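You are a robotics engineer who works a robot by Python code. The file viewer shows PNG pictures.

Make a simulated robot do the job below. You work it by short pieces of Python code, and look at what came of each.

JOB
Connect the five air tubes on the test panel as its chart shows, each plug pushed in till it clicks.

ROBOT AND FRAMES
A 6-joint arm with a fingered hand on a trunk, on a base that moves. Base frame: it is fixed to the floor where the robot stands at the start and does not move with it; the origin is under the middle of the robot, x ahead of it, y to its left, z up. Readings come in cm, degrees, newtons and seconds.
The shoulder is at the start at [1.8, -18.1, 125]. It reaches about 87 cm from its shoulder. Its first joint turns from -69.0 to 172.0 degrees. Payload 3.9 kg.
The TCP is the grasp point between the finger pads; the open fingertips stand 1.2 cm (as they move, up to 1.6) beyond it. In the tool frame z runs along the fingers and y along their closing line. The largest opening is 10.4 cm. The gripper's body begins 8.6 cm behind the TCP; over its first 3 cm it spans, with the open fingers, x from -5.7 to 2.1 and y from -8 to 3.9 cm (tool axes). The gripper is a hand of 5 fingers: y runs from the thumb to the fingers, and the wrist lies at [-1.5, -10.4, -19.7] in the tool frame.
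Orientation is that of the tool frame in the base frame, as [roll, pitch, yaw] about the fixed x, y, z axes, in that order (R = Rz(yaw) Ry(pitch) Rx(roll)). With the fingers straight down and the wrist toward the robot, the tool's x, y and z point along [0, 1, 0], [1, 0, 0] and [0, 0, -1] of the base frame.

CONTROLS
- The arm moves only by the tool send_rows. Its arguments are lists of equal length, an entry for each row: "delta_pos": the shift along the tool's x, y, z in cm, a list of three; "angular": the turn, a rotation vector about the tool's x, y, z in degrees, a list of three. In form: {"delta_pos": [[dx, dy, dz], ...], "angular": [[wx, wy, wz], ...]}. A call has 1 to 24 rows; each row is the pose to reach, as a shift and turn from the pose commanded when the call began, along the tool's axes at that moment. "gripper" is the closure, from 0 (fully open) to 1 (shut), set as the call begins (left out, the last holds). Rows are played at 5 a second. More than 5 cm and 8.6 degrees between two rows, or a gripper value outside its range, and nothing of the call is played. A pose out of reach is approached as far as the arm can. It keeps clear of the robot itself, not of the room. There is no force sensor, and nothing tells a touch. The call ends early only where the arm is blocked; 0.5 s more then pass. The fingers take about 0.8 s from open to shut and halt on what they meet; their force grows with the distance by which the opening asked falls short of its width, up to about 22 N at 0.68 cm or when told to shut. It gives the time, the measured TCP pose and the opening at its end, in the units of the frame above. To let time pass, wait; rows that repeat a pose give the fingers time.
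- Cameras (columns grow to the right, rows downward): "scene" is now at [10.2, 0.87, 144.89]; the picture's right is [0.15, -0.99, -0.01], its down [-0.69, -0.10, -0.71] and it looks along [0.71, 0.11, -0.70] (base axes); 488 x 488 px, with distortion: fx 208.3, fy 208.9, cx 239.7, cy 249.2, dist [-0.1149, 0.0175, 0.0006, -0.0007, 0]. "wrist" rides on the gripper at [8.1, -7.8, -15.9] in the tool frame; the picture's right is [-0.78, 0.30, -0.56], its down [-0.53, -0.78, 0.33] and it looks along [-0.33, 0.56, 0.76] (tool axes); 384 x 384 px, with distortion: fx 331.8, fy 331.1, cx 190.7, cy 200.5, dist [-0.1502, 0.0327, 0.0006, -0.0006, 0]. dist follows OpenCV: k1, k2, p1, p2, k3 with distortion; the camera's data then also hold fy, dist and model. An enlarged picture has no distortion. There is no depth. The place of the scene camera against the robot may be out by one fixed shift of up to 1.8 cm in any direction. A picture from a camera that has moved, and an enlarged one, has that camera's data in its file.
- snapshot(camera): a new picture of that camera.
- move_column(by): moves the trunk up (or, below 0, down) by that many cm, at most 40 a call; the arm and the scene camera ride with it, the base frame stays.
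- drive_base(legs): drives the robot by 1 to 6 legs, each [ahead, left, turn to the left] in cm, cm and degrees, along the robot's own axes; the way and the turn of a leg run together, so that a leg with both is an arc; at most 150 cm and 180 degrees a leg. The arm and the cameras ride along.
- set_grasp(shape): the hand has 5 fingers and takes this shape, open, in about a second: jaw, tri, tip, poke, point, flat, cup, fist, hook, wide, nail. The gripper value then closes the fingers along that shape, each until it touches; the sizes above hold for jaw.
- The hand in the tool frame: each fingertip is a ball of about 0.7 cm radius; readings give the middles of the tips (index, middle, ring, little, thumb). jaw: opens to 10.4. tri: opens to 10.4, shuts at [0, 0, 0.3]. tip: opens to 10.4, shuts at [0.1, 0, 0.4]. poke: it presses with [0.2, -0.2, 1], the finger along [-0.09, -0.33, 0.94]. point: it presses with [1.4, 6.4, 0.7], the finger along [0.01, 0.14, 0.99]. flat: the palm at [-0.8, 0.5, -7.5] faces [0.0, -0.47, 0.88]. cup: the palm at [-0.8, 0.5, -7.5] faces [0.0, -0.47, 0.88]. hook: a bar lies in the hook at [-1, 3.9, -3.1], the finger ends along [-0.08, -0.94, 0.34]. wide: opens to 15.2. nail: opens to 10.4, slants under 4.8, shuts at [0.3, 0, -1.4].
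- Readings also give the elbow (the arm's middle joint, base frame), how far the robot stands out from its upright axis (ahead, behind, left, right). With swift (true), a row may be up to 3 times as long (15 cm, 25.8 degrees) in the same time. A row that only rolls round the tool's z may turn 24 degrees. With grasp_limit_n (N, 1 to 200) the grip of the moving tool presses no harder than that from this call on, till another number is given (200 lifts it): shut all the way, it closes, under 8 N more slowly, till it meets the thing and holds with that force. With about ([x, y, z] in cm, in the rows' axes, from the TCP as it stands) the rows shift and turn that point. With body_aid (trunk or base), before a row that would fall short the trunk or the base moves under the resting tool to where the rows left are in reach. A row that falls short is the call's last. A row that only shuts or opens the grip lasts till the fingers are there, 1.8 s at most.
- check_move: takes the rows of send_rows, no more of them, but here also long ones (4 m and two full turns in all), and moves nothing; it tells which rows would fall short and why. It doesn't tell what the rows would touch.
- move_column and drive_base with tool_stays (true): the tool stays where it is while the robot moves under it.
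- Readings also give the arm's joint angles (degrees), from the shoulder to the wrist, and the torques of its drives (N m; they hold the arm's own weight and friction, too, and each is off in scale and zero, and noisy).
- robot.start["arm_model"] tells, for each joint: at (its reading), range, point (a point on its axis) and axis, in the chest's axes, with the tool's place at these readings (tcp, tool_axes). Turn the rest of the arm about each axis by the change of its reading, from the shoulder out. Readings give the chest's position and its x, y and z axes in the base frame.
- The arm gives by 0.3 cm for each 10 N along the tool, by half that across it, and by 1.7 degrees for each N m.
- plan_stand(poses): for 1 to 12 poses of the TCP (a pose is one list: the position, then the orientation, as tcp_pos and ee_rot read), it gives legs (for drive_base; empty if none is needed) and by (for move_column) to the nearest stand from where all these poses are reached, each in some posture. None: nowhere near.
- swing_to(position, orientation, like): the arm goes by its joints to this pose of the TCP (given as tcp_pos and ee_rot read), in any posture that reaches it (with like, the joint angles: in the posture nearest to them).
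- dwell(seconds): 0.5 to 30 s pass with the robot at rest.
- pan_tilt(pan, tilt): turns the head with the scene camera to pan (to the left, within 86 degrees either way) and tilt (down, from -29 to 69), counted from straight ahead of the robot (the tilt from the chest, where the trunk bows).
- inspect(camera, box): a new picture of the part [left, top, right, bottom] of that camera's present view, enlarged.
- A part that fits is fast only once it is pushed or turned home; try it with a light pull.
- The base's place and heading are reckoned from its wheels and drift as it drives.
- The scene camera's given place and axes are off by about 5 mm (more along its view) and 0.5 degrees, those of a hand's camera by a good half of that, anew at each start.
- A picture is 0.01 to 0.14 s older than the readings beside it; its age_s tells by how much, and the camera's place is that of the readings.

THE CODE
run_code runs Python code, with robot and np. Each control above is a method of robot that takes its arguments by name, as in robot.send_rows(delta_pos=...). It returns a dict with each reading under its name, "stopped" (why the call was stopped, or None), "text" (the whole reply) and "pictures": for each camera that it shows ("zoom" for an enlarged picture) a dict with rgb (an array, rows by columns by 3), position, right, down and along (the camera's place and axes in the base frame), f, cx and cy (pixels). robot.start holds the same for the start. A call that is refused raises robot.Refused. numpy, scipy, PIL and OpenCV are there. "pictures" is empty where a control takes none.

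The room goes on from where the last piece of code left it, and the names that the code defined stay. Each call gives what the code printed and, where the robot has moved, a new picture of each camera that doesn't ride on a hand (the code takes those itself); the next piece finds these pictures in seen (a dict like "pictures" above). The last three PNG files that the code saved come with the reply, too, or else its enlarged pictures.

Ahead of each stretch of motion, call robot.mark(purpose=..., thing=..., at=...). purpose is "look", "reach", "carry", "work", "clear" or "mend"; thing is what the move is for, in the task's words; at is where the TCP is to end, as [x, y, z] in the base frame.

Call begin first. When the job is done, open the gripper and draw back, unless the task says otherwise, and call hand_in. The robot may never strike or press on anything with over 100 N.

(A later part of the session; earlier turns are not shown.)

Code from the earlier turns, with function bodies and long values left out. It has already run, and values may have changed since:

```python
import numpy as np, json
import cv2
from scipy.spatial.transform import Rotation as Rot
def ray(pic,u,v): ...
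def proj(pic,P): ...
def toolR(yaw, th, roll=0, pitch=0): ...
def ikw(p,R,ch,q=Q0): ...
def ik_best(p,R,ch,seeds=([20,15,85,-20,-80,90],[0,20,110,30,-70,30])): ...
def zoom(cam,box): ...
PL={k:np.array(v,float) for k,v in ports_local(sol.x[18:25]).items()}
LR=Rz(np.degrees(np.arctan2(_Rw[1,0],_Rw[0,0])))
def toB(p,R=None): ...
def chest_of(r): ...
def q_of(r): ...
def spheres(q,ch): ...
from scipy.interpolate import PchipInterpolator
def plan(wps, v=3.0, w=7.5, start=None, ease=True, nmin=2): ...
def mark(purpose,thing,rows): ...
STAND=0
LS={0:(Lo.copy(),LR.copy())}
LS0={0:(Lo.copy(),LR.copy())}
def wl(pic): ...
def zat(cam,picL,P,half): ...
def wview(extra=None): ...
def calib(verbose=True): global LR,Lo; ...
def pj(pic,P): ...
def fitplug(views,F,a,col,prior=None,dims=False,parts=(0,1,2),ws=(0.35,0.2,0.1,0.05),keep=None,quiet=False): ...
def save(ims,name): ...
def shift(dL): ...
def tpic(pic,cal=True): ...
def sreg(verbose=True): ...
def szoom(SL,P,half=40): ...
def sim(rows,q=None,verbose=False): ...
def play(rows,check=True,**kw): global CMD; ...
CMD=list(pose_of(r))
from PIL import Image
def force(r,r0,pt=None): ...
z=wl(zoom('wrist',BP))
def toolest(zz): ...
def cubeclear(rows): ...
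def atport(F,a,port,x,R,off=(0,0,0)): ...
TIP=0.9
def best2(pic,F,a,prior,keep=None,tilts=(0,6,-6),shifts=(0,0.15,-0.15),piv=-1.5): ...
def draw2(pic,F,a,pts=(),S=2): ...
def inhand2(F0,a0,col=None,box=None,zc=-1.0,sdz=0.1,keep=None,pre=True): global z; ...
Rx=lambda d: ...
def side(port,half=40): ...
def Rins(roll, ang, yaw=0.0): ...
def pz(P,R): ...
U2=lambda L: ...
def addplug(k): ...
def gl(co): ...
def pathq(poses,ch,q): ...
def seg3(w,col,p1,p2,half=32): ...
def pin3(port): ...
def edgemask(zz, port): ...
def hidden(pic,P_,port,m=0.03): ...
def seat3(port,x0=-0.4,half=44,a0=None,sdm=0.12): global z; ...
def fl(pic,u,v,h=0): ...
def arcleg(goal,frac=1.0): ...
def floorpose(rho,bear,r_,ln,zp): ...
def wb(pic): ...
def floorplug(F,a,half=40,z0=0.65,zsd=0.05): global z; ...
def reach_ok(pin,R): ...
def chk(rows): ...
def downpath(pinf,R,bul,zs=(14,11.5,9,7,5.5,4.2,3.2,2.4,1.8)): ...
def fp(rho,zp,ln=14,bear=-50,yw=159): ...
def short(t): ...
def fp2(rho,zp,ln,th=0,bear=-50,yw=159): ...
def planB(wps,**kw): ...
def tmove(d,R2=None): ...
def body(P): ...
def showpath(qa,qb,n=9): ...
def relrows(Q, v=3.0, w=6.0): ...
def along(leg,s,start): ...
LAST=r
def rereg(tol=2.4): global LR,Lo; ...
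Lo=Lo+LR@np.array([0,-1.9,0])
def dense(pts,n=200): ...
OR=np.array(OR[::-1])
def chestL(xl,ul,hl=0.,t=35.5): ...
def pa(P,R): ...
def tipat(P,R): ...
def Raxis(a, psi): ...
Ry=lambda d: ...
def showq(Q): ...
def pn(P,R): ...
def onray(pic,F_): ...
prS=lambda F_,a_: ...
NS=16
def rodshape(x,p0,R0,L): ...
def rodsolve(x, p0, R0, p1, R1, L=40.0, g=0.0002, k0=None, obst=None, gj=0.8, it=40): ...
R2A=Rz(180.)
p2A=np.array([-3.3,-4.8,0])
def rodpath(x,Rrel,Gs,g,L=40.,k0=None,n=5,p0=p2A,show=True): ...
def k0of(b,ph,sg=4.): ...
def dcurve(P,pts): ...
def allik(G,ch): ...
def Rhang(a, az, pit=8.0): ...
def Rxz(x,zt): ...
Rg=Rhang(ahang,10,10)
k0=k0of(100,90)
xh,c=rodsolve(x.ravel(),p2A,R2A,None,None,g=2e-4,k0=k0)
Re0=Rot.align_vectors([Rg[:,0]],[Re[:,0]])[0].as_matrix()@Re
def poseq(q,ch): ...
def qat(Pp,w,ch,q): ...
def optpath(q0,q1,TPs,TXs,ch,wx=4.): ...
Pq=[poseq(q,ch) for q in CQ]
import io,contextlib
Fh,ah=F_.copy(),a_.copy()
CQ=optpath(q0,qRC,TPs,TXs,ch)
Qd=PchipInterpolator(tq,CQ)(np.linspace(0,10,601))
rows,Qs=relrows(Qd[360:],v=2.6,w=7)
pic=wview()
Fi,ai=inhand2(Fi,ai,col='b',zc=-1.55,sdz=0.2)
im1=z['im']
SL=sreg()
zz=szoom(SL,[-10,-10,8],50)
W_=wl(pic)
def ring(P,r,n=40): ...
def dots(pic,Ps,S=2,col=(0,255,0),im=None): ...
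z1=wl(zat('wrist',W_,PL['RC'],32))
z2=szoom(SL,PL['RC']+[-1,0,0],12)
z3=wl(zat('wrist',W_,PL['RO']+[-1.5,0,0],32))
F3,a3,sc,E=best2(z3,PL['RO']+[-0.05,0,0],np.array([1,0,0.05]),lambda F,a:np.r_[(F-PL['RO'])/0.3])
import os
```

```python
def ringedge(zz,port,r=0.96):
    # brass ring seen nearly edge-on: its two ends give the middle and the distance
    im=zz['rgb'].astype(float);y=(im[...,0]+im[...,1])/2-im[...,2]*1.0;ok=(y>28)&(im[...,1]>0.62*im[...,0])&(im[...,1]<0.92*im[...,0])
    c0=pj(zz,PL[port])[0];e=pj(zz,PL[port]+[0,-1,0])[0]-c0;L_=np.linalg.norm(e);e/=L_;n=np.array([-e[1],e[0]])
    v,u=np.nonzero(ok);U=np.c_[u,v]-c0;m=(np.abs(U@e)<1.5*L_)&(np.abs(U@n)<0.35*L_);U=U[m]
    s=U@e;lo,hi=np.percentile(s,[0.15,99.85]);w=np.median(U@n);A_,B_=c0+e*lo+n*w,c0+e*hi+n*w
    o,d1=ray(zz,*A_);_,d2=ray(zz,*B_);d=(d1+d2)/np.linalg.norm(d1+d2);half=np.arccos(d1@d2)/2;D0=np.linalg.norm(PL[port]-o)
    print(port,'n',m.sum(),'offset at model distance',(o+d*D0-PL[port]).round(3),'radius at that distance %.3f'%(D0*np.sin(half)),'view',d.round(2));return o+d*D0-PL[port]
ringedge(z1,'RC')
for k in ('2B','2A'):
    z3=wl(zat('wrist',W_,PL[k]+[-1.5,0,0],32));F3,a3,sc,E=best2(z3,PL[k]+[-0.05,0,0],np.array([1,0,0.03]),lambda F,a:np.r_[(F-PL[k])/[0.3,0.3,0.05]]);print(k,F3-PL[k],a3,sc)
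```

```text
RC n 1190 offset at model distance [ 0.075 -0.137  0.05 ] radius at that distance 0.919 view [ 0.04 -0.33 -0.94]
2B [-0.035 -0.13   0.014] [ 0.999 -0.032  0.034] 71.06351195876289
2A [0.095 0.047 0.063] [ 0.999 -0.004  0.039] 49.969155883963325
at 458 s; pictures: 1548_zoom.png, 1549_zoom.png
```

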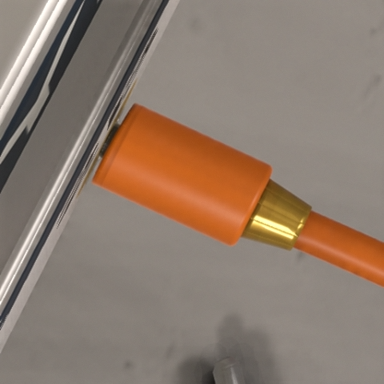

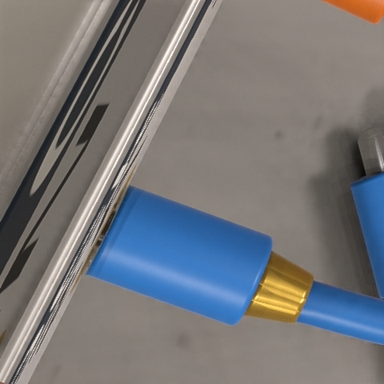

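```python
def relo(d):
    global Lo
    Lo=Lo+LR@np.array(d,float);LS0[STAND]=(Lo.copy(),LR.copy());LS[STAND]=LS0[STAND]
relo([0.07,-0.145,0])
Rn=Rins(4,11,-1)
G=atport(Fi,ai,'RC',-0.4,Rn,off=(0,0.15,-0.05));rows=plan([G],v=0.9,w=3);print(chk(rows),cubeclear(rows))
mark('carry','blue tube plug to RAIL CLOSE',rows);play(rows)
Fi,ai=inhand2(Fi,ai,col='b',zc=-1.58,sdz=0.1,keep=lambda k,P_,u:(P_[...,0]<-1.0));save([z['im']],'a.png');print(z['position'])
```

```text
every row is in reach (1.4697669502644186, 'panel')
rows 4 clear (0.9, 'cam', 'panel') margin 7 err 0.01 maxdq 3 q2max 4 q [  66.    4.   56.  -31. -105.   78.] OK
t 459.2 pinch [ -3.14 -13.14  13.34] err [ 0.04 -0.24 -0.03] [ 0.1  0.2 -0.2] gap 0.73 q [  66.    4.   56.  -32. -105.   78.] stopped None
hand F [ 2.25 -0.24 -1.49] [ 0.991 -0.1    0.092] score 79 zc -1.65 | tip by cam [ -0.5  -13.05  14.1 ] by tcp [ -0.37 -12.82  14.01] by cmd [ -0.42 -12.56  14.04] [6.  5.8]
[ 1.967 -6.755 29.967]
at 460 s; pictures: scene, a.png
```

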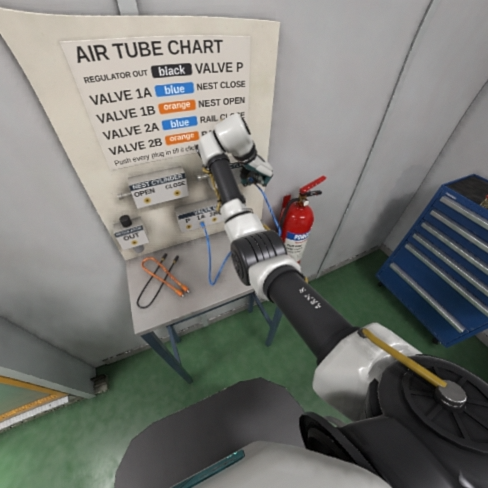

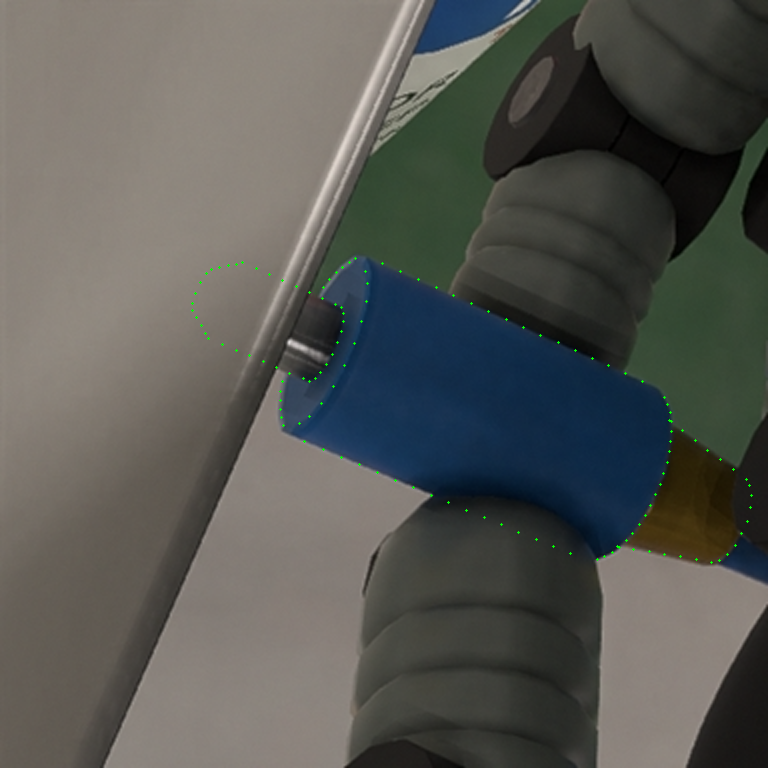

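```python
T0q=np.array(LAST['joint torques'])
rows=[shift([0.35,0,-0.02]),shift([0.68,0.0,-0.04]),shift([0.68,0.0,-0.04])];mark('work','blue tube plug into RAIL CLOSE',rows);play(rows,check=False)
print('force',force(LAST,T0q))
Fi,ai=inhand2(Fi,ai,col='b',zc=-1.6,sdz=0.1,keep=lambda k,P_,u:(P_[...,0]<-1.15));save([z['im']],'a.png');print(z['position'])
```

```text
t 460.7 pinch [ -2.58 -13.13  13.39] err [-0.08 -0.23  0.06] [ 0.1  0.2 -0.2] gap 0.03 q [  68.    3.   53.  -32. -104.   79.] stopped None
force (array([-0.7,  0. , -0. ]), array([-0.1,  0.1,  0.2,  0.1, -0. ,  0. ]))
hand F [ 1.47 -0.21 -0.09] [0.503 0.005 0.864] score 11 zc -1.65 | tip by cam [ -0.63 -12.95  11.78] by tcp [ -0.61 -12.78  11.76] by cmd [ -0.53 -12.54  11.71] [  4.6 -49. ]
[ 2.647 -6.63  29.917]
at 461 s; pictures: scene, a.png
```

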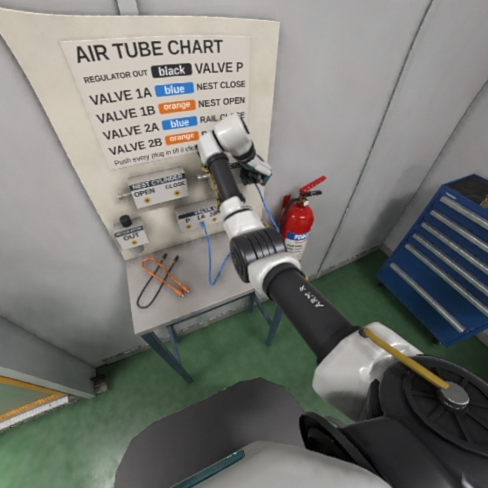

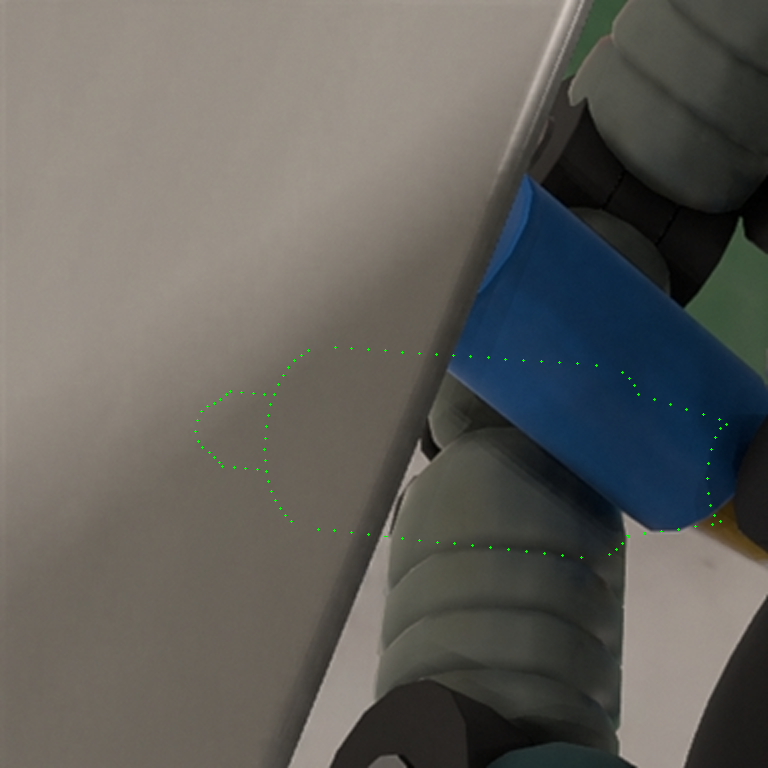

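```python
print(LAST['fingertips'])
zr=zoom('wrist',[150,190,260,300]);T_=tpic(zr);zw=wl(zr)
best=None
for zc in (-2.4,-2.9):
  for a0 in ([1,0.2,-0.1],[1,0.3,0.1],[1,0.1,-0.3]):
    a0=np.array(a0)/np.linalg.norm(a0);F0=np.array([1.5,0.2,zc])
    F_,a_=fitplug([T_],F0,a0,'b',parts=(0,1,2,3),quiet=True,keep=lambda vi,q:True);b=best2(T_,F_,a_,lambda F,a:np.r_[(F-F0)/1.0])
    print(b[0].round(2),b[1].round(2),round(b[2]))
    if best is None or b[2]>best[2]: best=b
pt,Rt=toolest(zw);F_,a_=best[:2];print('tip local',pt+Rt@(F_+TIP*a_),Rt@a_)
SL=sreg();zs=szoom(SL,PL['RC']+[-2,0,0],14)
save([draw2(T_,F_,a_),cv2.resize(draw2(zs,pt+Rt@F_,Rt@a_),(768,768))],'a.png')
```

```text
[[0.47, 0.28, -1.61], [-0.72, -0.21, -5.96], [-2.48, -0.35, -6.55], [-3.6, -0.58, -7.01], [0.35, -0.88, -1.68]]
[ 1.74 -0.   -2.96] [ 0.95 -0.06 -0.29] 40
[ 1.75 -0.   -2.96] [ 0.95 -0.07 -0.3 ] 38
[ 1.71 -0.01 -2.96] [ 0.94 -0.08 -0.32] 40
[ 1.84  0.01 -2.96] [ 0.96 -0.05 -0.28] 41
[ 1.64 -0.02 -2.97] [ 0.94 -0.08 -0.32] 39
[ 1.84  0.01 -2.96] [ 0.96 -0.05 -0.28] 41
tip local [ -0.592 -13.389  15.73 ] [0.889 0.03  0.457]
scene reg ['1B', 'NC', 'NO', 'P', 'REG'] [-0.04 -0.01  0.17] [ 0.06 -0.04  0.2 ] rms 0.57
at 461 s; pictures: a.png
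```

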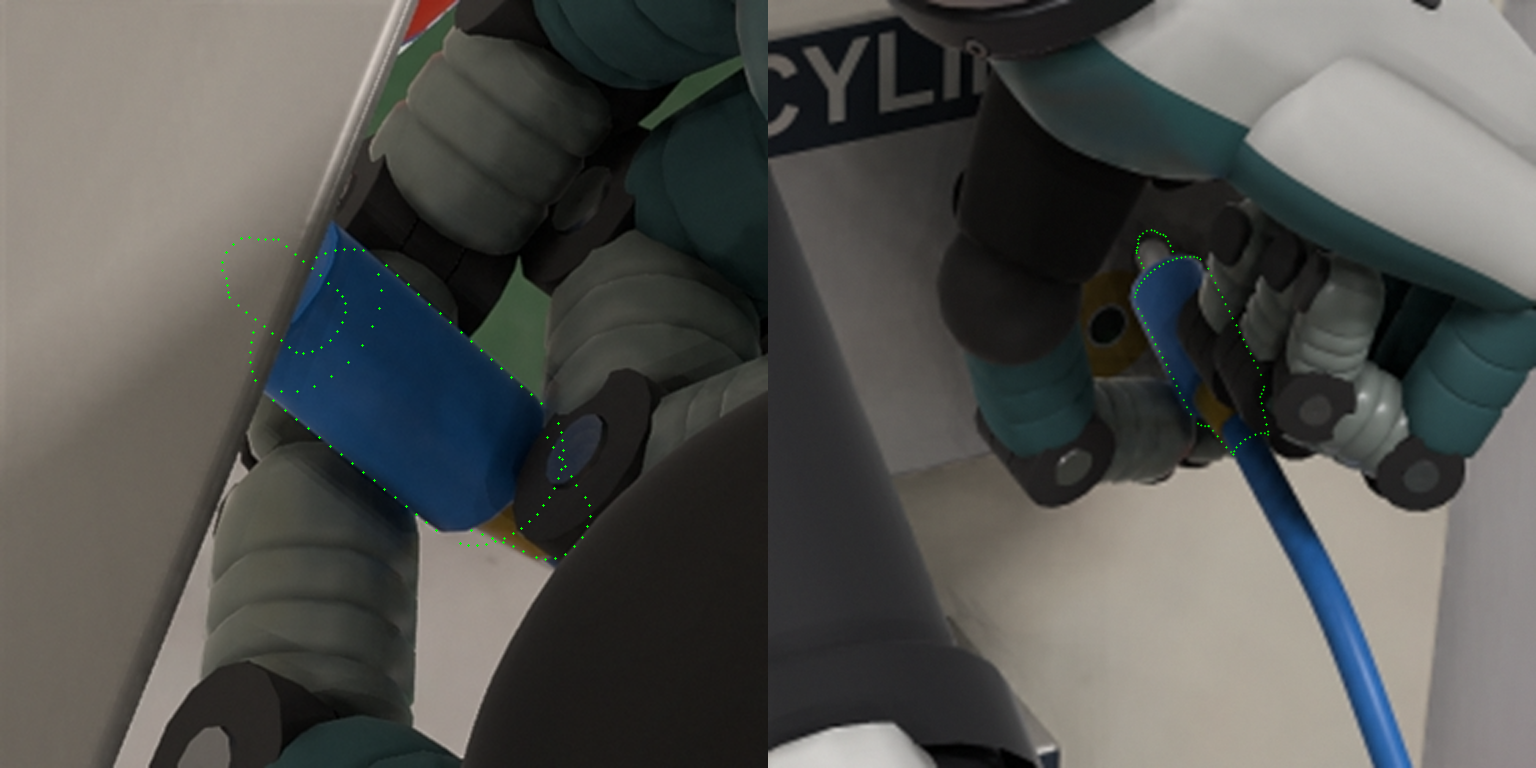

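```python
ch=chest_of(LAST)
for P_ in ([-12,-16,-10.6],[-15,-17,-10.6],[-12,-19,-10.6]):
  out=[]
  for yw in (10,0,-15,-30):
    G=pn(P_,toolR(yw,7,-2.5));q,er=ik_best(*toB(*G),ch,seeds=[[25,20,85,-10,-85,70]]);out.append((yw,q.round(0).astype(int).tolist(),round(er,1),round(cubeclear([toB(*G)])[0],1)))
  print(P_,out)
# tube model: force and moment on the plug there
def rodforce(x,p0,L=40.,k0=None,g=2e-4):
    P,Rs,_=rodshape(x,p0,R2A,L);l=L/NS;xx=x.reshape(-1,3)-(0 if k0 is None else k0);M=[Rs[i]@(xx[i]*[0.8,1,1])/l for i in range(1,NS)]
    A=[];b=[]
    for i in range(NS-6,NS-2):
        d=P[i+2]-P[i+1];A.append(np.array([[0,-d[2],d[1]],[d[2],0,-d[0]],[-d[1],d[0],0]]));b.append(M[i]-M[i+1]-np.cross(d,[0,0,-g*l*(NS-i-1.5)]))
    return np.linalg.lstsq(np.vstack(A),np.concatenate(b),rcond=None)[0]
with contextlib.redirect_stdout(io.StringIO()): xrc=rodpath(xh,Rg.T@Re0,Pq,2e-4,k0=k0,n=2)
for tgt in ([-12,-16,-10.6],[-15,-17,-10.6],[-12,-19,-10.6]):
  for yw in (0,-20):
    x_=rodpath(xrc,Rg.T@Re0,[Pq[-1],(np.array([-10,-16,3.]),toolR(yw/2,15,0)),(np.array(tgt,float),toolR(yw,0,0))],2e-4,k0=k0,n=3,show=False)
    P,Rs,_=rodshape(x_,p2A,R2A,40);xx=x_.reshape(-1,3)-k0;print(tgt,yw,'M',(Rs[-1]@xx[-1]*80).round(0),'force of hand on tube/g',(rodforce(x_,p2A,k0=k0)/2e-4).round(0),P[4::3].round(0).tolist())
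```

```text
[-12, -16, -10.6] [(10, [30, 7, 73, -31, -86, 78], np.float64(0.0), 4.9), (0, [33, 6, 67, -34, -90, 87], np.float64(0.0), 3.9), (-15, [39, 5, 57, -36, -96, 101], np.float64(0.0), 1.8), (-30, [47, 4, 44, -35, -101, 116], np.float64(0.0), 0.4)]
[-15, -17, -10.6] [(10, [24, 9, 81, -28, -88, 77], np.float64(0.0), 6.9), (0, [28, 8, 76, -32, -93, 85], np.float64(0.0), 5.7), (-15, [33, 6, 67, -35, -99, 99], np.float64(0.0), 4.2), (-30, [40, 6, 56, -34, -105, 112], np.float64(0.0), 3.5)]
[-12, -19, -10.6] [(10, [30, 11, 72, -27, -84, 77], np.float64(0.0), 4.8), (0, [34, 9, 66, -31, -89, 86], np.float64(0.0), 3.7), (-15, [40, 8, 55, -34, -94, 100], np.float64(0.0), 1.8), (-30, [48, 7, 42, -33, -99, 115], np.float64(0.0), 1.2)]
[-12, -16, -10.6] 0 M [-7. -2.  8.] force of hand on tube/g [-33.  21.  -2.] [[-13.0, -3.0, -2.0], [-20.0, -3.0, -4.0], [-24.0, -8.0, -7.0], [-20.0, -14.0, -10.0], [-13.0, -16.0, -11.0]]
[-12, -16, -10.6] -20 M [-7.  1.  4.] force of hand on tube/g [-15.  32.   2.] [[-13.0, -3.0, -2.0], [-20.0, -1.0, -4.0], [-23.0, -6.0, -8.0], [-20.0, -12.0, -10.0], [-13.0, -16.0, -11.0]]
[-15, -17, -10.6] 0 M [-7. -3. 12.] force of hand on tube/g [-44.  15.  -6.] [[-13.0, -4.0, -2.0], [-20.0, -3.0, -4.0], [-25.0, -7.0, -7.0], [-23.0, -14.0, -10.0], [-16.0, -17.0, -11.0]]
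[-15, -17, -10.6] -20 M [-7.  0.  8.] force of hand on tube/g [-24.  26.  -1.] [[-13.0, -3.0, -2.0], [-20.0, -1.0, -4.0], [-24.0, -6.0, -7.0], [-22.0, -12.0, -10.0], [-16.0, -17.0, -11.0]]
[-12, -19, -10.6] 0 M [-7. -2. 10.] force of hand on tube/g [-34.   6.  -6.] [[-13.0, -4.0, -2.0], [-20.0, -5.0, -4.0], [-23.0, -10.0, -7.0], [-20.0, -16.0, -10.0], [-13.0, -19.0, -11.0]]
[-12, -19, -10.6] -20 M [-7.  0.  6.] force of hand on tube/g [-17.  19.  -1.] [[-13.0, -4.0, -2.0], [-20.0, -3.0, -5.0], [-23.0, -9.0, -8.0], [-19.0, -15.0, -10.0], [-13.0, -19.0, -11.0]]
at 461 s; pictures: none, as the robot has not moved
```

```python
def tubeclear(q,ch,C):
    return min((round(float(np.linalg.norm(C-c_,axis=1).min()-rr-0.3),1),nm) for nm,c_,rr in spheres(q,ch))
for P_ in ([-9,-20,-10.6],[-12,-20,-10.6],[-15,-20,-10.6],[-19,-20,-10.6],[-22,-19,-10.6],[-12,-17,-10.6]):
  out=[]
  for yw,th in ((10,7),(0,7),(-20,7),(0,14),(-20,14),(0,0)):
    G=pn(P_,toolR(yw,th,0));q,er=ik_best(*toB(*G),ch,seeds=[[25,20,85,-10,-85,70]]);out.append((yw,th,int(q[4]),tubeclear(q,ch,OR),round(cubeclear([toB(*G)])[0],1)))
  print(P_,out)
```

```text
[-9, -20, -10.6] [(10, 7, -81, (-2.8, 'wrist'), 2.5), (0, 7, -84, (-4.2, 'fore'), 1.0), (-20, 7, -89, (-3.9, 'fore'), 0.8), (0, 14, -81, (-3.3, 'wrist'), 3.3), (-20, 14, -88, (-3.6, 'fore'), 1.0), (0, 0, -86, (-3.0, 'fore'), -0.8)]
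[-12, -20, -10.6] [(10, 7, -85, (-3.8, 'wrist'), 5.0), (0, 7, -88, (-3.7, 'wrist'), 3.9), (-20, 7, -95, (-4.3, 'fore'), 2.1), (0, 14, -85, (-4.3, 'wrist'), 5.8), (-20, 14, -92, (-4.4, 'fore'), 3.9), (0, 0, -91, (-3.8, 'fore'), 1.9)]
[-15, -20, -10.6] [(10, 7, -88, (-3.0, 'wrist'), 7.1), (0, 7, -92, (-4.8, 'wrist'), 6.3), (-20, 7, -100, (-3.4, 'fore'), 5.0), (0, 14, -88, (-3.0, 'wrist'), 8.2), (-20, 14, -96, (-3.1, 'wrist'), 6.7), (0, 0, -95, (-3.7, 'wrist'), 4.4)]
[-19, -20, -10.6] [(10, 7, -92, (0.1, 'wrist'), 10.5), (0, 7, -96, (-1.8, 'wrist'), 9.6), (-20, 7, -104, (-4.3, 'wrist'), 8.1), (0, 14, -91, (0.2, 'wrist'), 11.6), (-20, 14, -100, (-3.4, 'wrist'), 9.7), (0, 0, -100, (-3.6, 'wrist'), 7.5)]
[-22, -19, -10.6] [(10, 7, -94, (-0.8, 'cam'), 13.2), (0, 7, -99, (0.0, 'cam'), 12.0), (-20, 7, -108, (-3.2, 'wrist'), 10.2), (0, 14, -94, (0.4, 'cam'), 14.1), (-20, 14, -103, (-1.3, 'wrist'), 12.1), (0, 0, -103, (-1.6, 'wrist'), 9.9)]
[-12, -17, -10.6] [(10, 7, -86, (-2.8, 'wrist'), 5.0), (0, 7, -90, (-3.6, 'fore'), 3.9), (-20, 7, -97, (-3.3, 'fore'), 1.6), (0, 14, -86, (-2.6, 'wrist'), 5.8), (-20, 14, -94, (-4.3, 'fore'), 3.8), (0, 0, -93, (-4.9, 'fore'), 1.9)]
at 461 s; pictures: none, as the robot has not moved
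```

```python
qn=ikw(*CMD,ch,q_of(LAST))[0]
Qb=PchipInterpolator(np.r_[0,0.5+np.arange(11)],np.r_[[qn],CQ[::-1]])(np.linspace(0,10.5,631))
rows,Qs=relrows(Qb[:271],v=2.4,w=6.5);print(len(rows),chk(rows),cubeclear(rows));mark('mend','blue tube plug: back to regrip it',rows);play(rows,grasp_limit_n=8)
pic=robot.snapshot(camera='wrist')['pictures']['wrist']
zz=szoom(SL,[-16,-14,0],56);save([cv2.resize(pic['rgb'],(768,768)),cv2.resize(zz['rgb'],(768,768))],'a.png')
```

```text
13 every row is in reach (1.9514867188562377, 'panel')
rows 13 clear (1.3, 'cam', 'panel') margin 7 err 0.01 maxdq 12 q2max 51 q [  18.   51.  110.   55. -104.  149.] OK
t 464.6 pinch [-19.78 -19.91   2.05] err [-0.02 -0.17 -0.09] [0.1 0.  0. ] gap 0.0 q [  20.   49.  110.   53. -106.  149.] stopped None
at 465 s; pictures: scene, a.png
```

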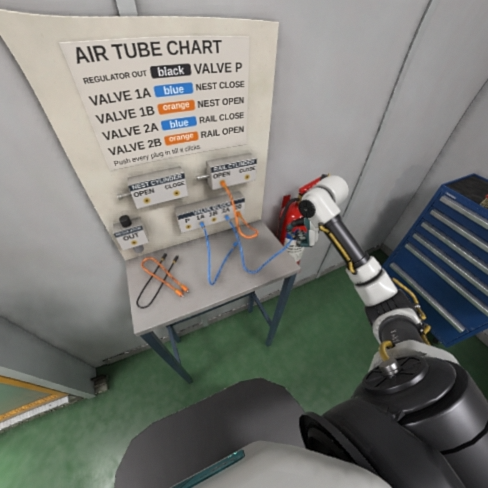

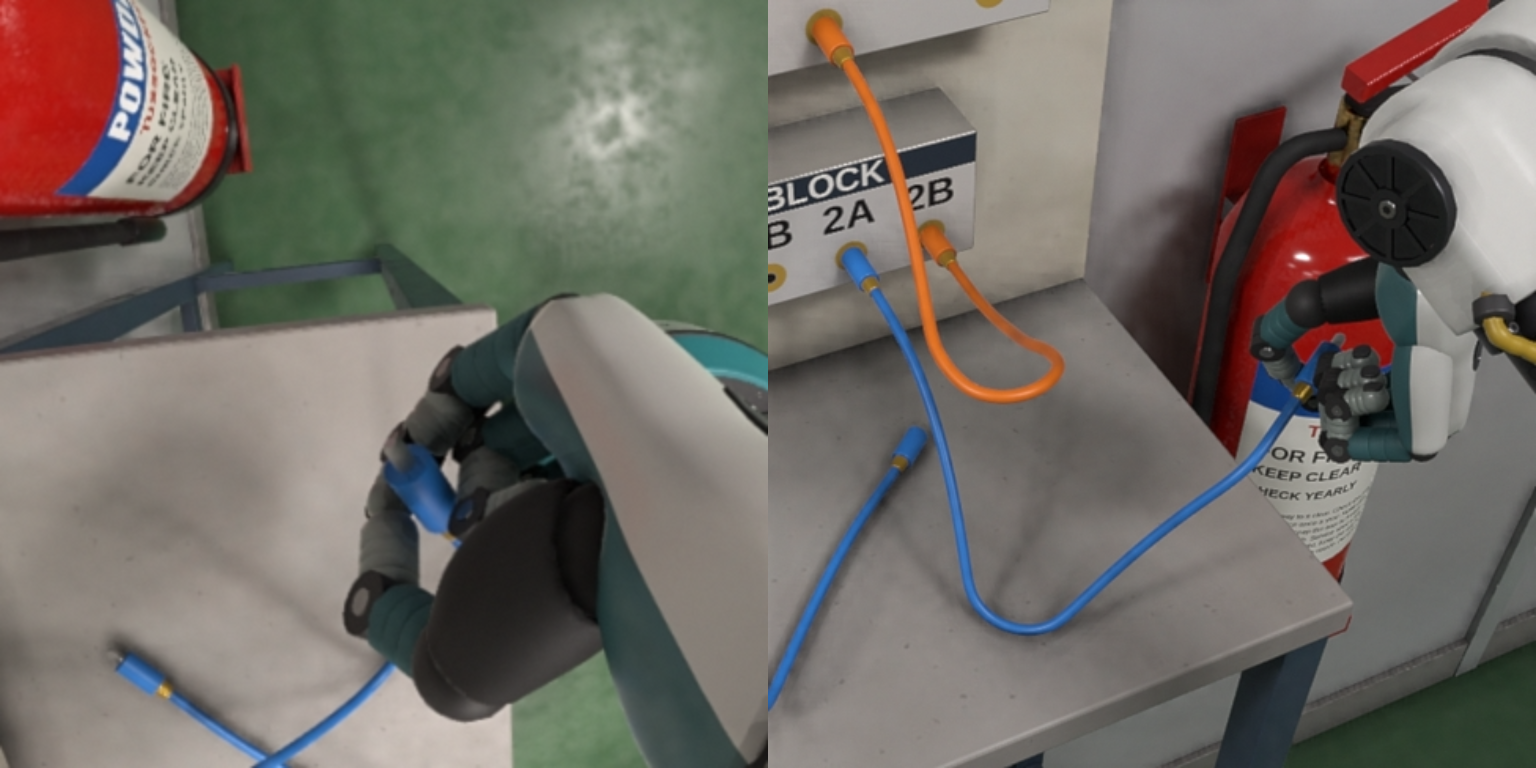

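```python
rows,Qs=relrows(Qb[270:571],v=2.4,w=7);print(len(rows),chk(rows),cubeclear(rows));mark('mend','blue tube plug: back to regrip it',rows);play(rows)
pic=robot.snapshot(camera='wrist')['pictures']['wrist']
zz=szoom(SL,[-22,-12,-12],46);save([cv2.resize(pic['rgb'],(768,768)),cv2.resize(zz['rgb'],(768,768))],'a.png')
```

```text
16 every row is in reach (11.064529625098826, 'table')
rows 16 clear (3.9, 'thumb', 'table') margin 10 err 0.00 maxdq 7 q2max 59 q [  1.  45.  65. 127. -83. 154.] OK
t 468.4 pinch [-28.87 -12.99 -18.45] err [ 0.06 -0.24 -0.11] [ 0.   0.1 -0.3] gap 0.0 q [  0.  45.  66. 128. -82. 154.] stopped None
at 468 s; pictures: scene, a.png
```

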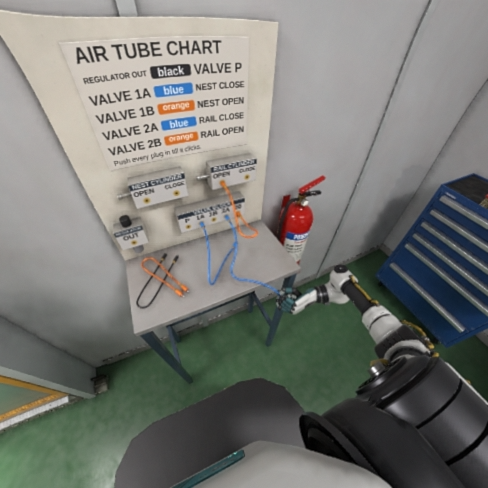

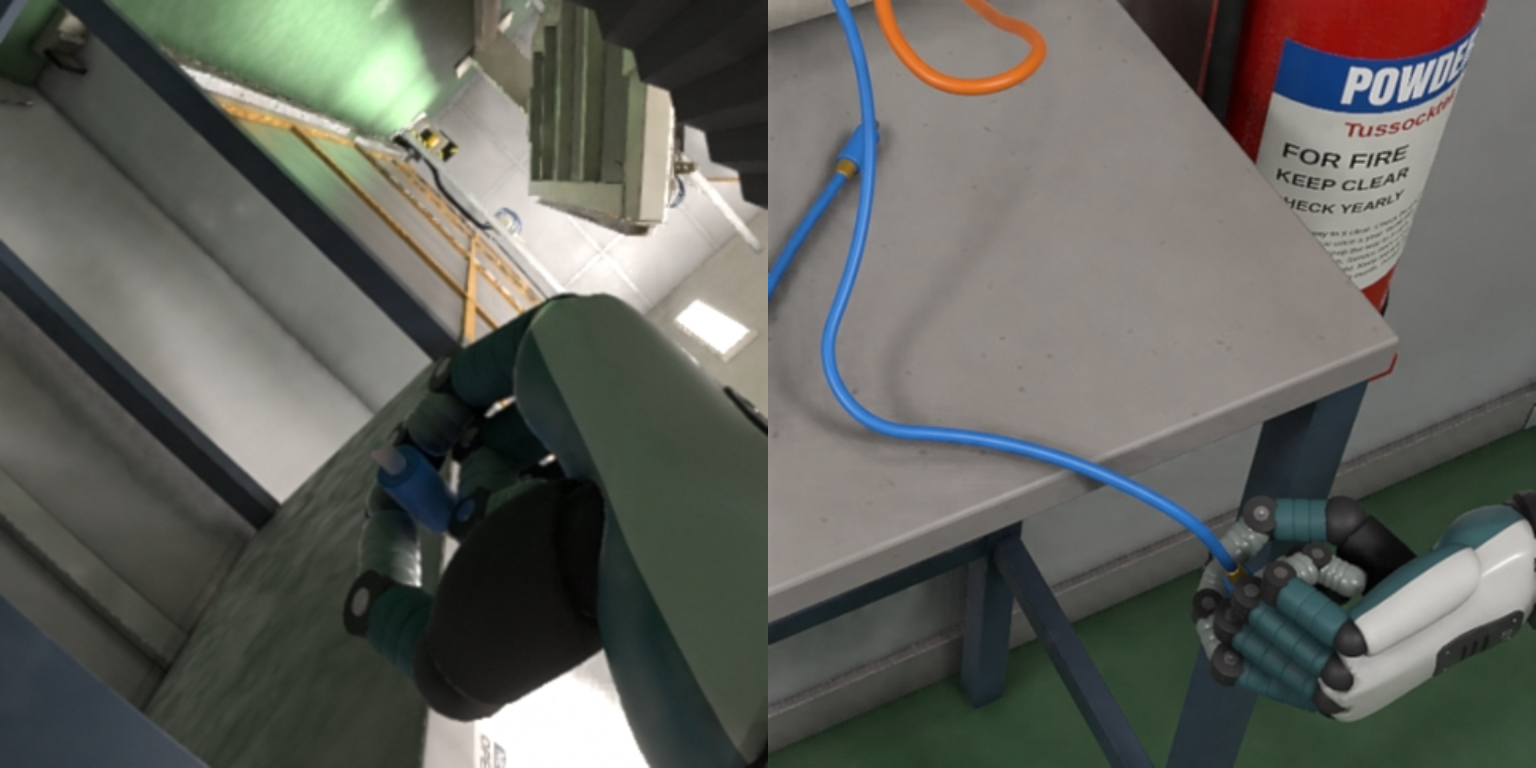

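```python
rows=[shift([0,0,0])]*3+planB([tmove([0,0,-4.0])],v=1.5)
print(chk(rows));mark('mend','blue tube plug: let it hang',rows);play(rows,gripper=0.66);LAST=robot.dwell(seconds=1.0)
pic=robot.snapshot(camera='wrist')['pictures']['wrist']
zz=szoom(SL,[-26,-12,-16],30);save([cv2.resize(pic['rgb'],(768,768)),cv2.resize(zz['rgb'],(768,768))],'a.png')
```

```text
every row is in reach
rows 7 clear (5.4, 'thumb', 'table') margin 18 err 0.01 maxdq 2 q2max 49 q [ -5.  49.  66. 133. -84. 150.] OK
t 470.9 pinch [-32.34 -14.98 -18.17] err [-0.04 -0.09 -0.14] [ 0.1  0.2 -0.1] gap 3.54 q [ -6.  50.  67. 134. -83. 150.] stopped None
at 472 s; pictures: scene, a.png
```

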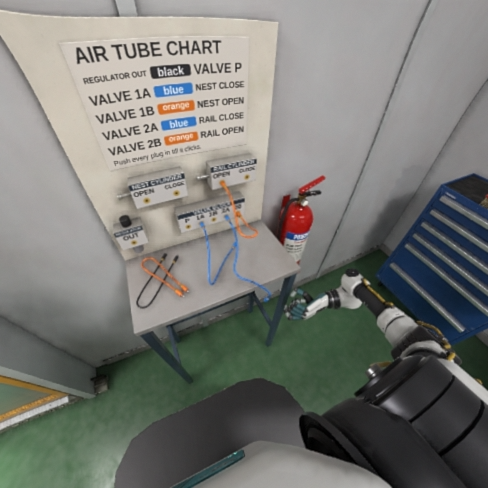

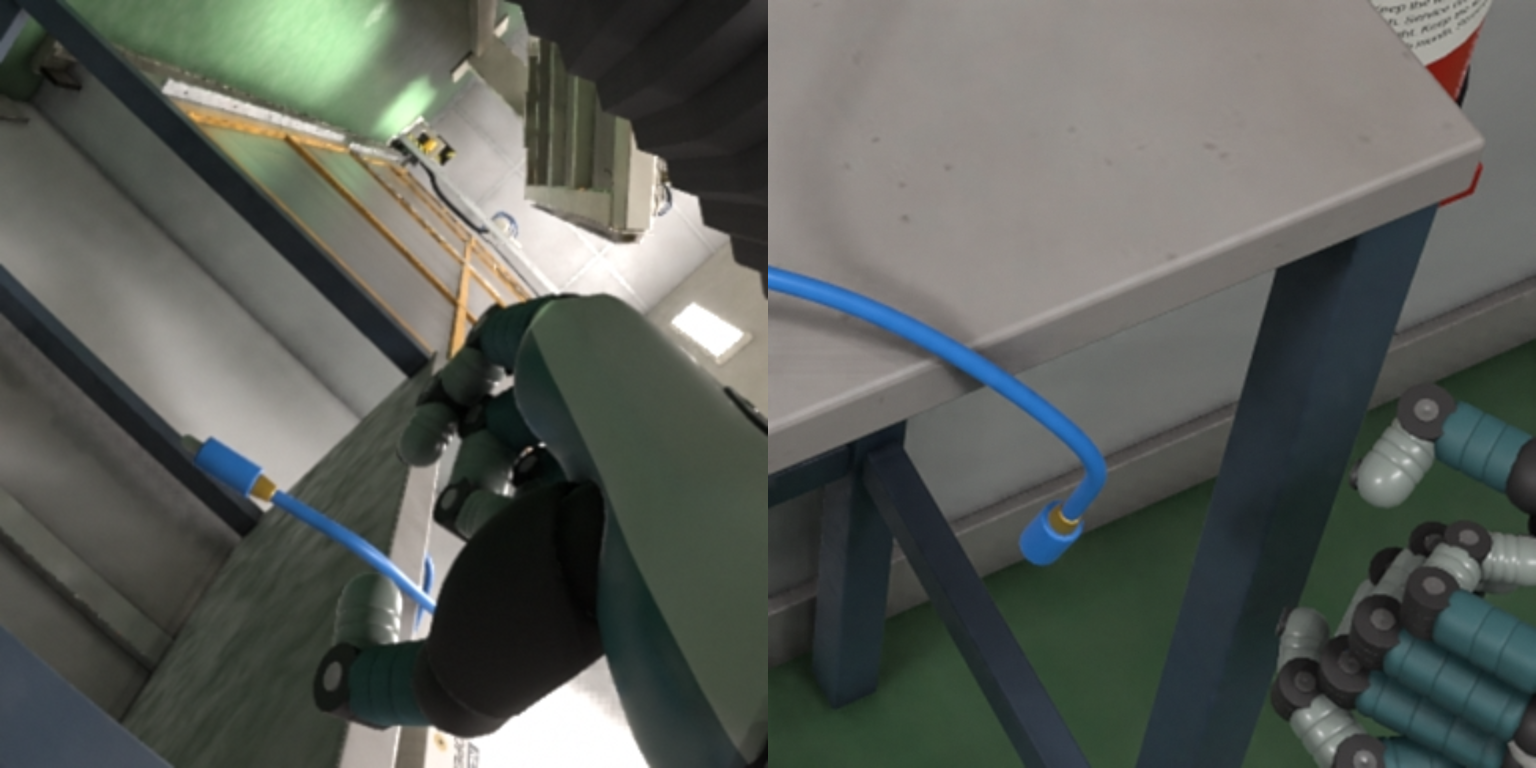

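```python
W_=wl(pic);zw=wl(zat('wrist',W_,Fh-ah,50))
F0,a0=Fh,ah
F_,a_=fitplug([zw],F0,a0,'b',parts=(0,1,2,3),ws=(0.6,0.35,0.2,0.1,0.05));F_,a_,sc,E=best2(zw,F_,a_,lambda F,a:np.r_[(F-F0)/1.5]);pt,Rt=toolest(zw)
print(F_,a_,sc);Fh,ah=F_,a_;save([draw2(zw,F_,a_)],'a.png')
Rg=Rhang(ah,16,12);G=(Fh-1.8*ah-Rg@np.array([0.4,-0.15,-1.2]),Rg);Gm=(G[0]-3*Rg[:,2],Rg)
rows=plan([Gm,G],v=1.8,w=6);print(chk(rows));sim(rows)
```

```text
fit F [-25.98  -9.21 -23.35] yaw,pitch [ -6.  -78.2] [] sd [0.05 0.08 0.   3.32 0.37] n [56] rms 0.72
[-25.974  -9.202 -23.307] [ 0.264  0.085 -0.961] 85.38513838155116
every row is in reach
rows 7 clear (6.2, 'little', 'table') margin 21 err 0.01 maxdq 3 q2max 47 q [  4.  35.  52. 140. -80. 148.] OK
at 472 s; pictures: scene, a.png
```

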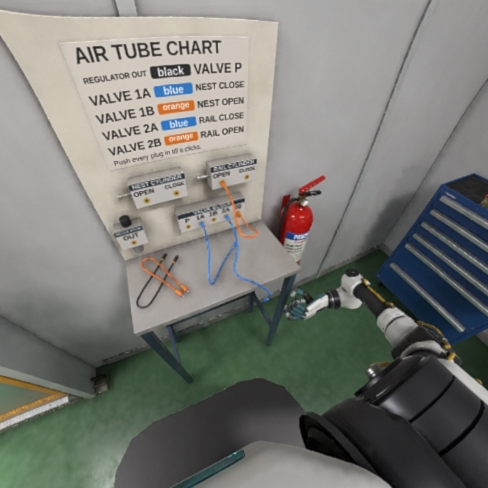

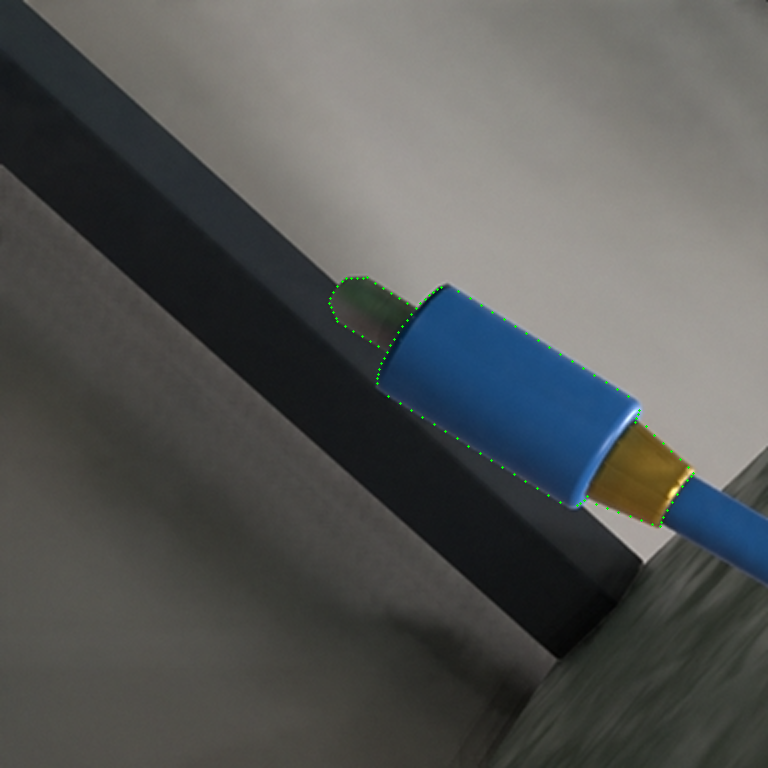

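```python
mark('reach','blue tube plug (hanging)',rows);play(rows,gripper=0.75)
Fi,ai=inhand2(np.array([2.15,-0.15,-0.85]),[1,0,0.2],col='b',zc=-1.2,sdz=0.4)
print([(b[0].round(2),round(b[2])) for b in best2.all[:5]],LAST['fingertips'])
save([z['im']],'a.png')
```

```text
rows 7 clear (6.2, 'little', 'table') margin 21 err 0.01 maxdq 3 q2max 47 q [  4.  35.  52. 140. -80. 148.] OK
t 473.8 pinch [-26.63  -9.37 -21.65] err [-0.04 -0.14 -0.16] [ 0.1 -0.3 -0.1] gap 2.56 q [  3.  35.  52. 141. -80. 148.] stopped None
hand F [ 2.04 -0.19 -0.85] [ 0.988 -0.032  0.153] score 99 zc -1.11 | tip by cam [-25.95  -9.45 -24.2 ] by tcp [-25.82  -9.34 -24.23] by cmd [-25.8   -9.21 -24.07] [ 11.2 -76.7]
[(array([ 2.04, -0.19, -0.85]), 99), (array([ 2.04, -0.18, -0.84]), 97), (array([ 2.03, -0.17, -0.83]), 96), (array([ 2.  , -0.14, -0.77]), 95), (array([ 1.93, -0.02, -0.54]), 85)] [[0.28, 2.03, -1.35], [-0.95, -0.39, -4.64], [-2.53, -0.66, -5.49], [-3.55, -0.83, -6.2], [0.16, -1.96, -1.54]]
at 474 s; pictures: scene, a.png
```

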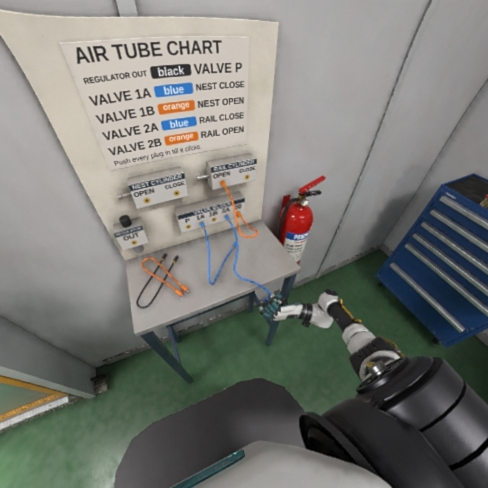

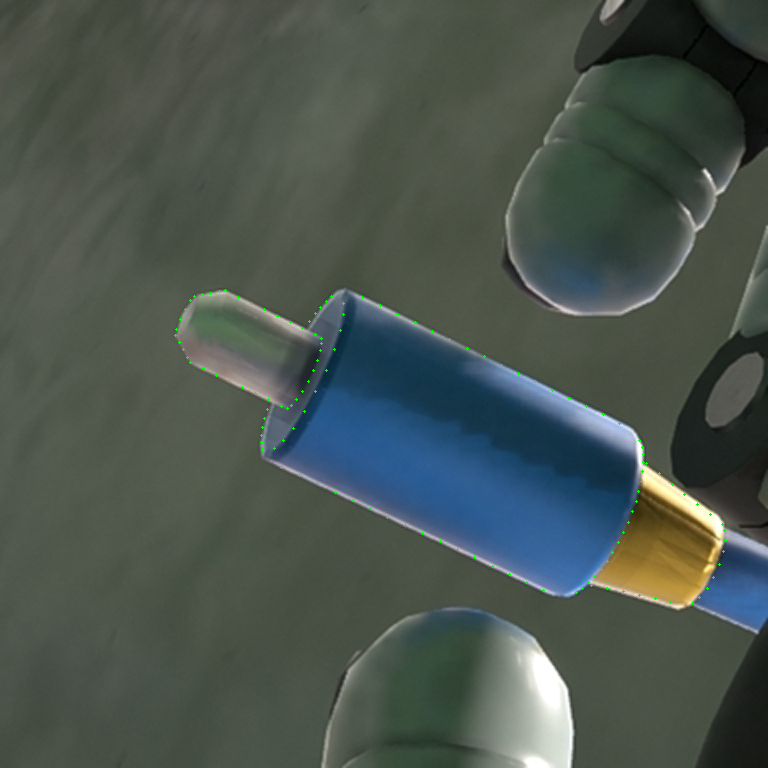

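```python
rows=[tmove([-0.1,0,0.08],CMD[1]@Rot.from_euler('y',3,degrees=True).as_matrix())]*4
r=play(rows,check=False,gripper=1.0,grasp_limit_n=8);print(r['fingertips'])
Fi,ai=inhand2(np.array([2.15,-0.2,-0.9]),[1,0,0.2],col='b',zc=-1.25,sdz=0.3)
print([(b[0].round(2),round(b[2])) for b in best2.all[:5]])
save([z['im']],'a.png')
```

```text
t 475.1 pinch [-26.43  -9.36 -21.63] err [ 0.09 -0.14 -0.25] [ 0.1 -0.1 -0.2] gap 0.91 q [  1.  36.  58. 140. -76. 152.] stopped None
[[0.35, 1.02, -1.29], [-0.89, -0.28, -4.97], [-2.45, -0.63, -5.8], [-3.57, -0.81, -6.41], [0.29, -1.39, -1.65]]
hand F [ 2.2  -0.25 -0.94] [ 0.979 -0.051  0.196] score 91 zc -1.28 | tip by cam [-25.98  -9.51 -24.16] by tcp [-25.78  -9.45 -24.41] by cmd [-25.88  -9.32 -24.15] [  6.  -77.1]
[(array([ 2.2 , -0.25, -0.94]), 91), (array([ 2.2 , -0.25, -0.94]), 91), (array([ 2.2 , -0.25, -0.94]), 90), (array([ 2.27, -0.35, -1.14]), 78), (array([ 2.1 , -0.06, -0.57]), 72)]
at 475 s; pictures: scene, a.png
```

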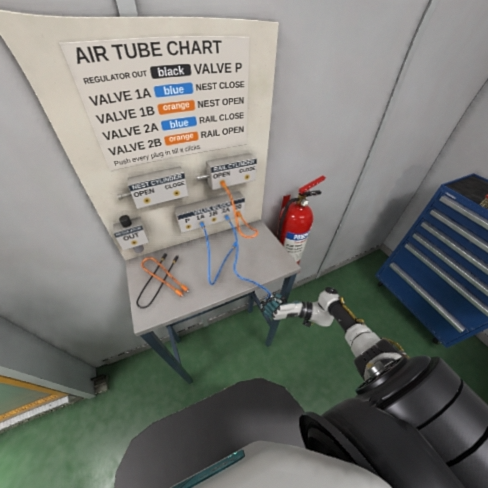

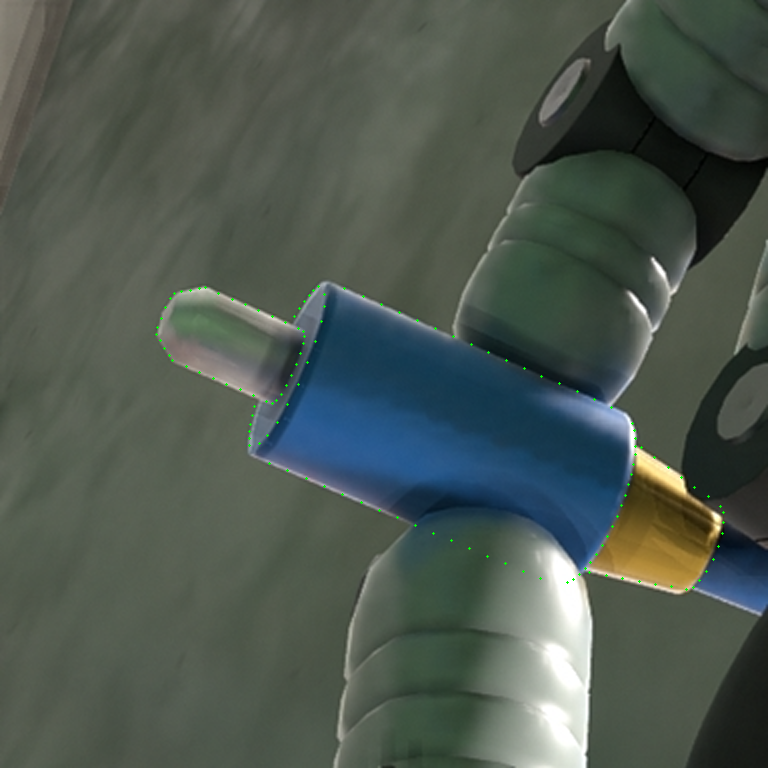

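```python
qn=ikw(*CMD,ch,q_of(LAST))[0]
qRC,er=ik_best(*toB(*pn(PL['RC']+[-5,0,-0.6],Rins(4,13))),ch,seeds=[[68,2,50,-36,-100,80]]);print(qRC.round(0),er)
CQ2=CQ.copy();CQ2[0]=qn;CQ2[-1]=qRC;Qd=PchipInterpolator(np.arange(11),CQ2)(np.linspace(0,10,601))
rows,Qs=relrows(Qd[:361],v=2.8,w=7.5);print(len(rows),chk(rows));mark('carry','blue tube plug to RAIL CLOSE',rows);play(rows,grasp_limit_n=10)
Fi,ai=inhand2(Fi,ai,col='b',zc=-1.3,sdz=0.2);save([z['im']],'a.png');print(LAST['fingertips'])
```

```text
[  62.    4.   65.  -32. -108.   77.] 0.011682152654186614
18 every row is in reach
rows 18 clear (4.2, 'thumb', 'table') margin 10 err 0.00 maxdq 7 q2max 60 q [  18.   50.  109.   54. -105.  149.] OK
t 479.3 pinch [-19.88 -19.83   1.65] err [ 0.12 -0.05 -0.11] [0.1 0.1 0. ] gap 0.67 q [  18.   50.  110.   54. -105.  149.] stopped None
hand F [ 2.23 -0.27 -1.09] [ 0.998 -0.062  0.029] score 99 zc -1.14 | tip by cam [-17.72 -21.71   2.19] by tcp [-17.6  -21.46   2.16] by cmd [-17.72 -21.41   2.28] [-39.9  10.3]
[[0.41, 0.92, -1.4], [-0.93, -0.26, -5.83], [-2.54, -0.46, -6.54], [-3.71, -0.62, -7.05], [0.28, -1.29, -1.52]]
at 480 s; pictures: scene, a.png
```

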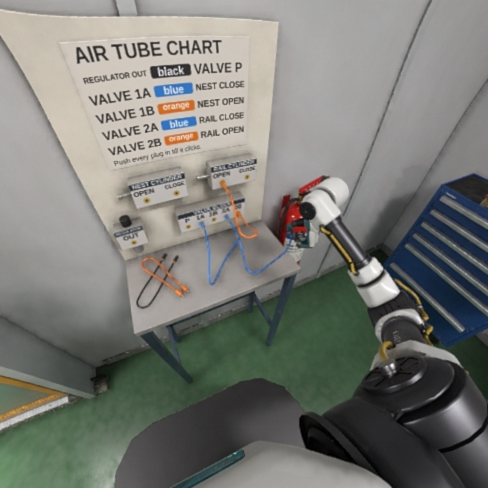

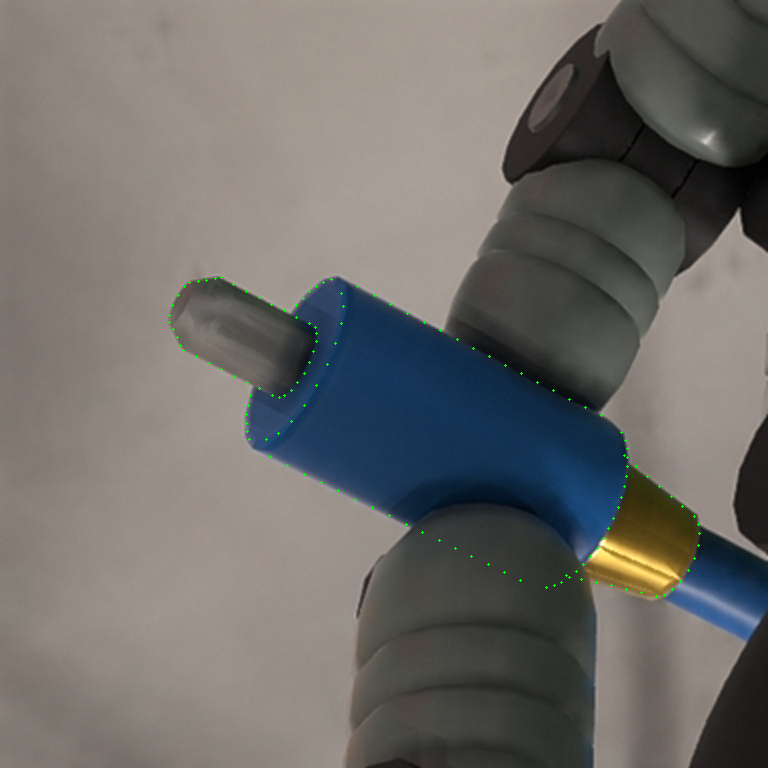

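```python
rows,Qs=relrows(Qd[360:],v=2.6,w=7);print(len(rows),chk(rows),cubeclear(rows));mark('carry','blue tube plug to RAIL CLOSE',rows);play(rows)
Fi,ai=inhand2(Fi,ai,col='b',zc=-1.15,sdz=0.15);im1=z['im'];print(LAST['fingertips'])
pic=robot.snapshot(camera='wrist')['pictures']['wrist'];W_=wl(pic);z1=wl(zat('wrist',W_,PL['RC'],32));print('cam',W_['position']);off=ringedge(z1,'RC')
save([im1,dots(z1,ring(PL['RC'],0.94))],'a.png')
```

```text
12 every row is in reach (4.255620934906661, 'panel')
rows 12 clear (3.6, 'cam', 'panel') margin 7 err 0.01 maxdq 11 q2max 48 q [  61.    4.   65.  -31. -108.   77.] OK
t 483.1 pinch [ -5.41 -13.42  12.92] err [-0.01 -0.13 -0.02] [ 0.2  0.1 -0.1] gap 0.55 q [  61.    4.   66.  -32. -108.   77.] stopped None
hand F [ 2.21 -0.32 -0.95] [ 0.997 -0.07   0.043] score 92 zc -1.03 | tip by cam [ -2.64 -12.99  13.3 ] by tcp [ -2.59 -13.05  13.21] by cmd [ -2.58 -12.91  13.24] [ 3.3 10.9]
[[0.42, 0.88, -1.41], [-0.93, -0.26, -5.83], [-2.54, -0.46, -6.54], [-3.71, -0.62, -7.05], [0.22, -1.35, -1.43]]
cam [-0.805 -6.851 29.763]
RC n 1586 offset at model distance [ 0.011  0.145 -0.055] radius at that distance 0.933 view [ 0.05 -0.35 -0.93]
at 483 s; pictures: scene, a.png
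```

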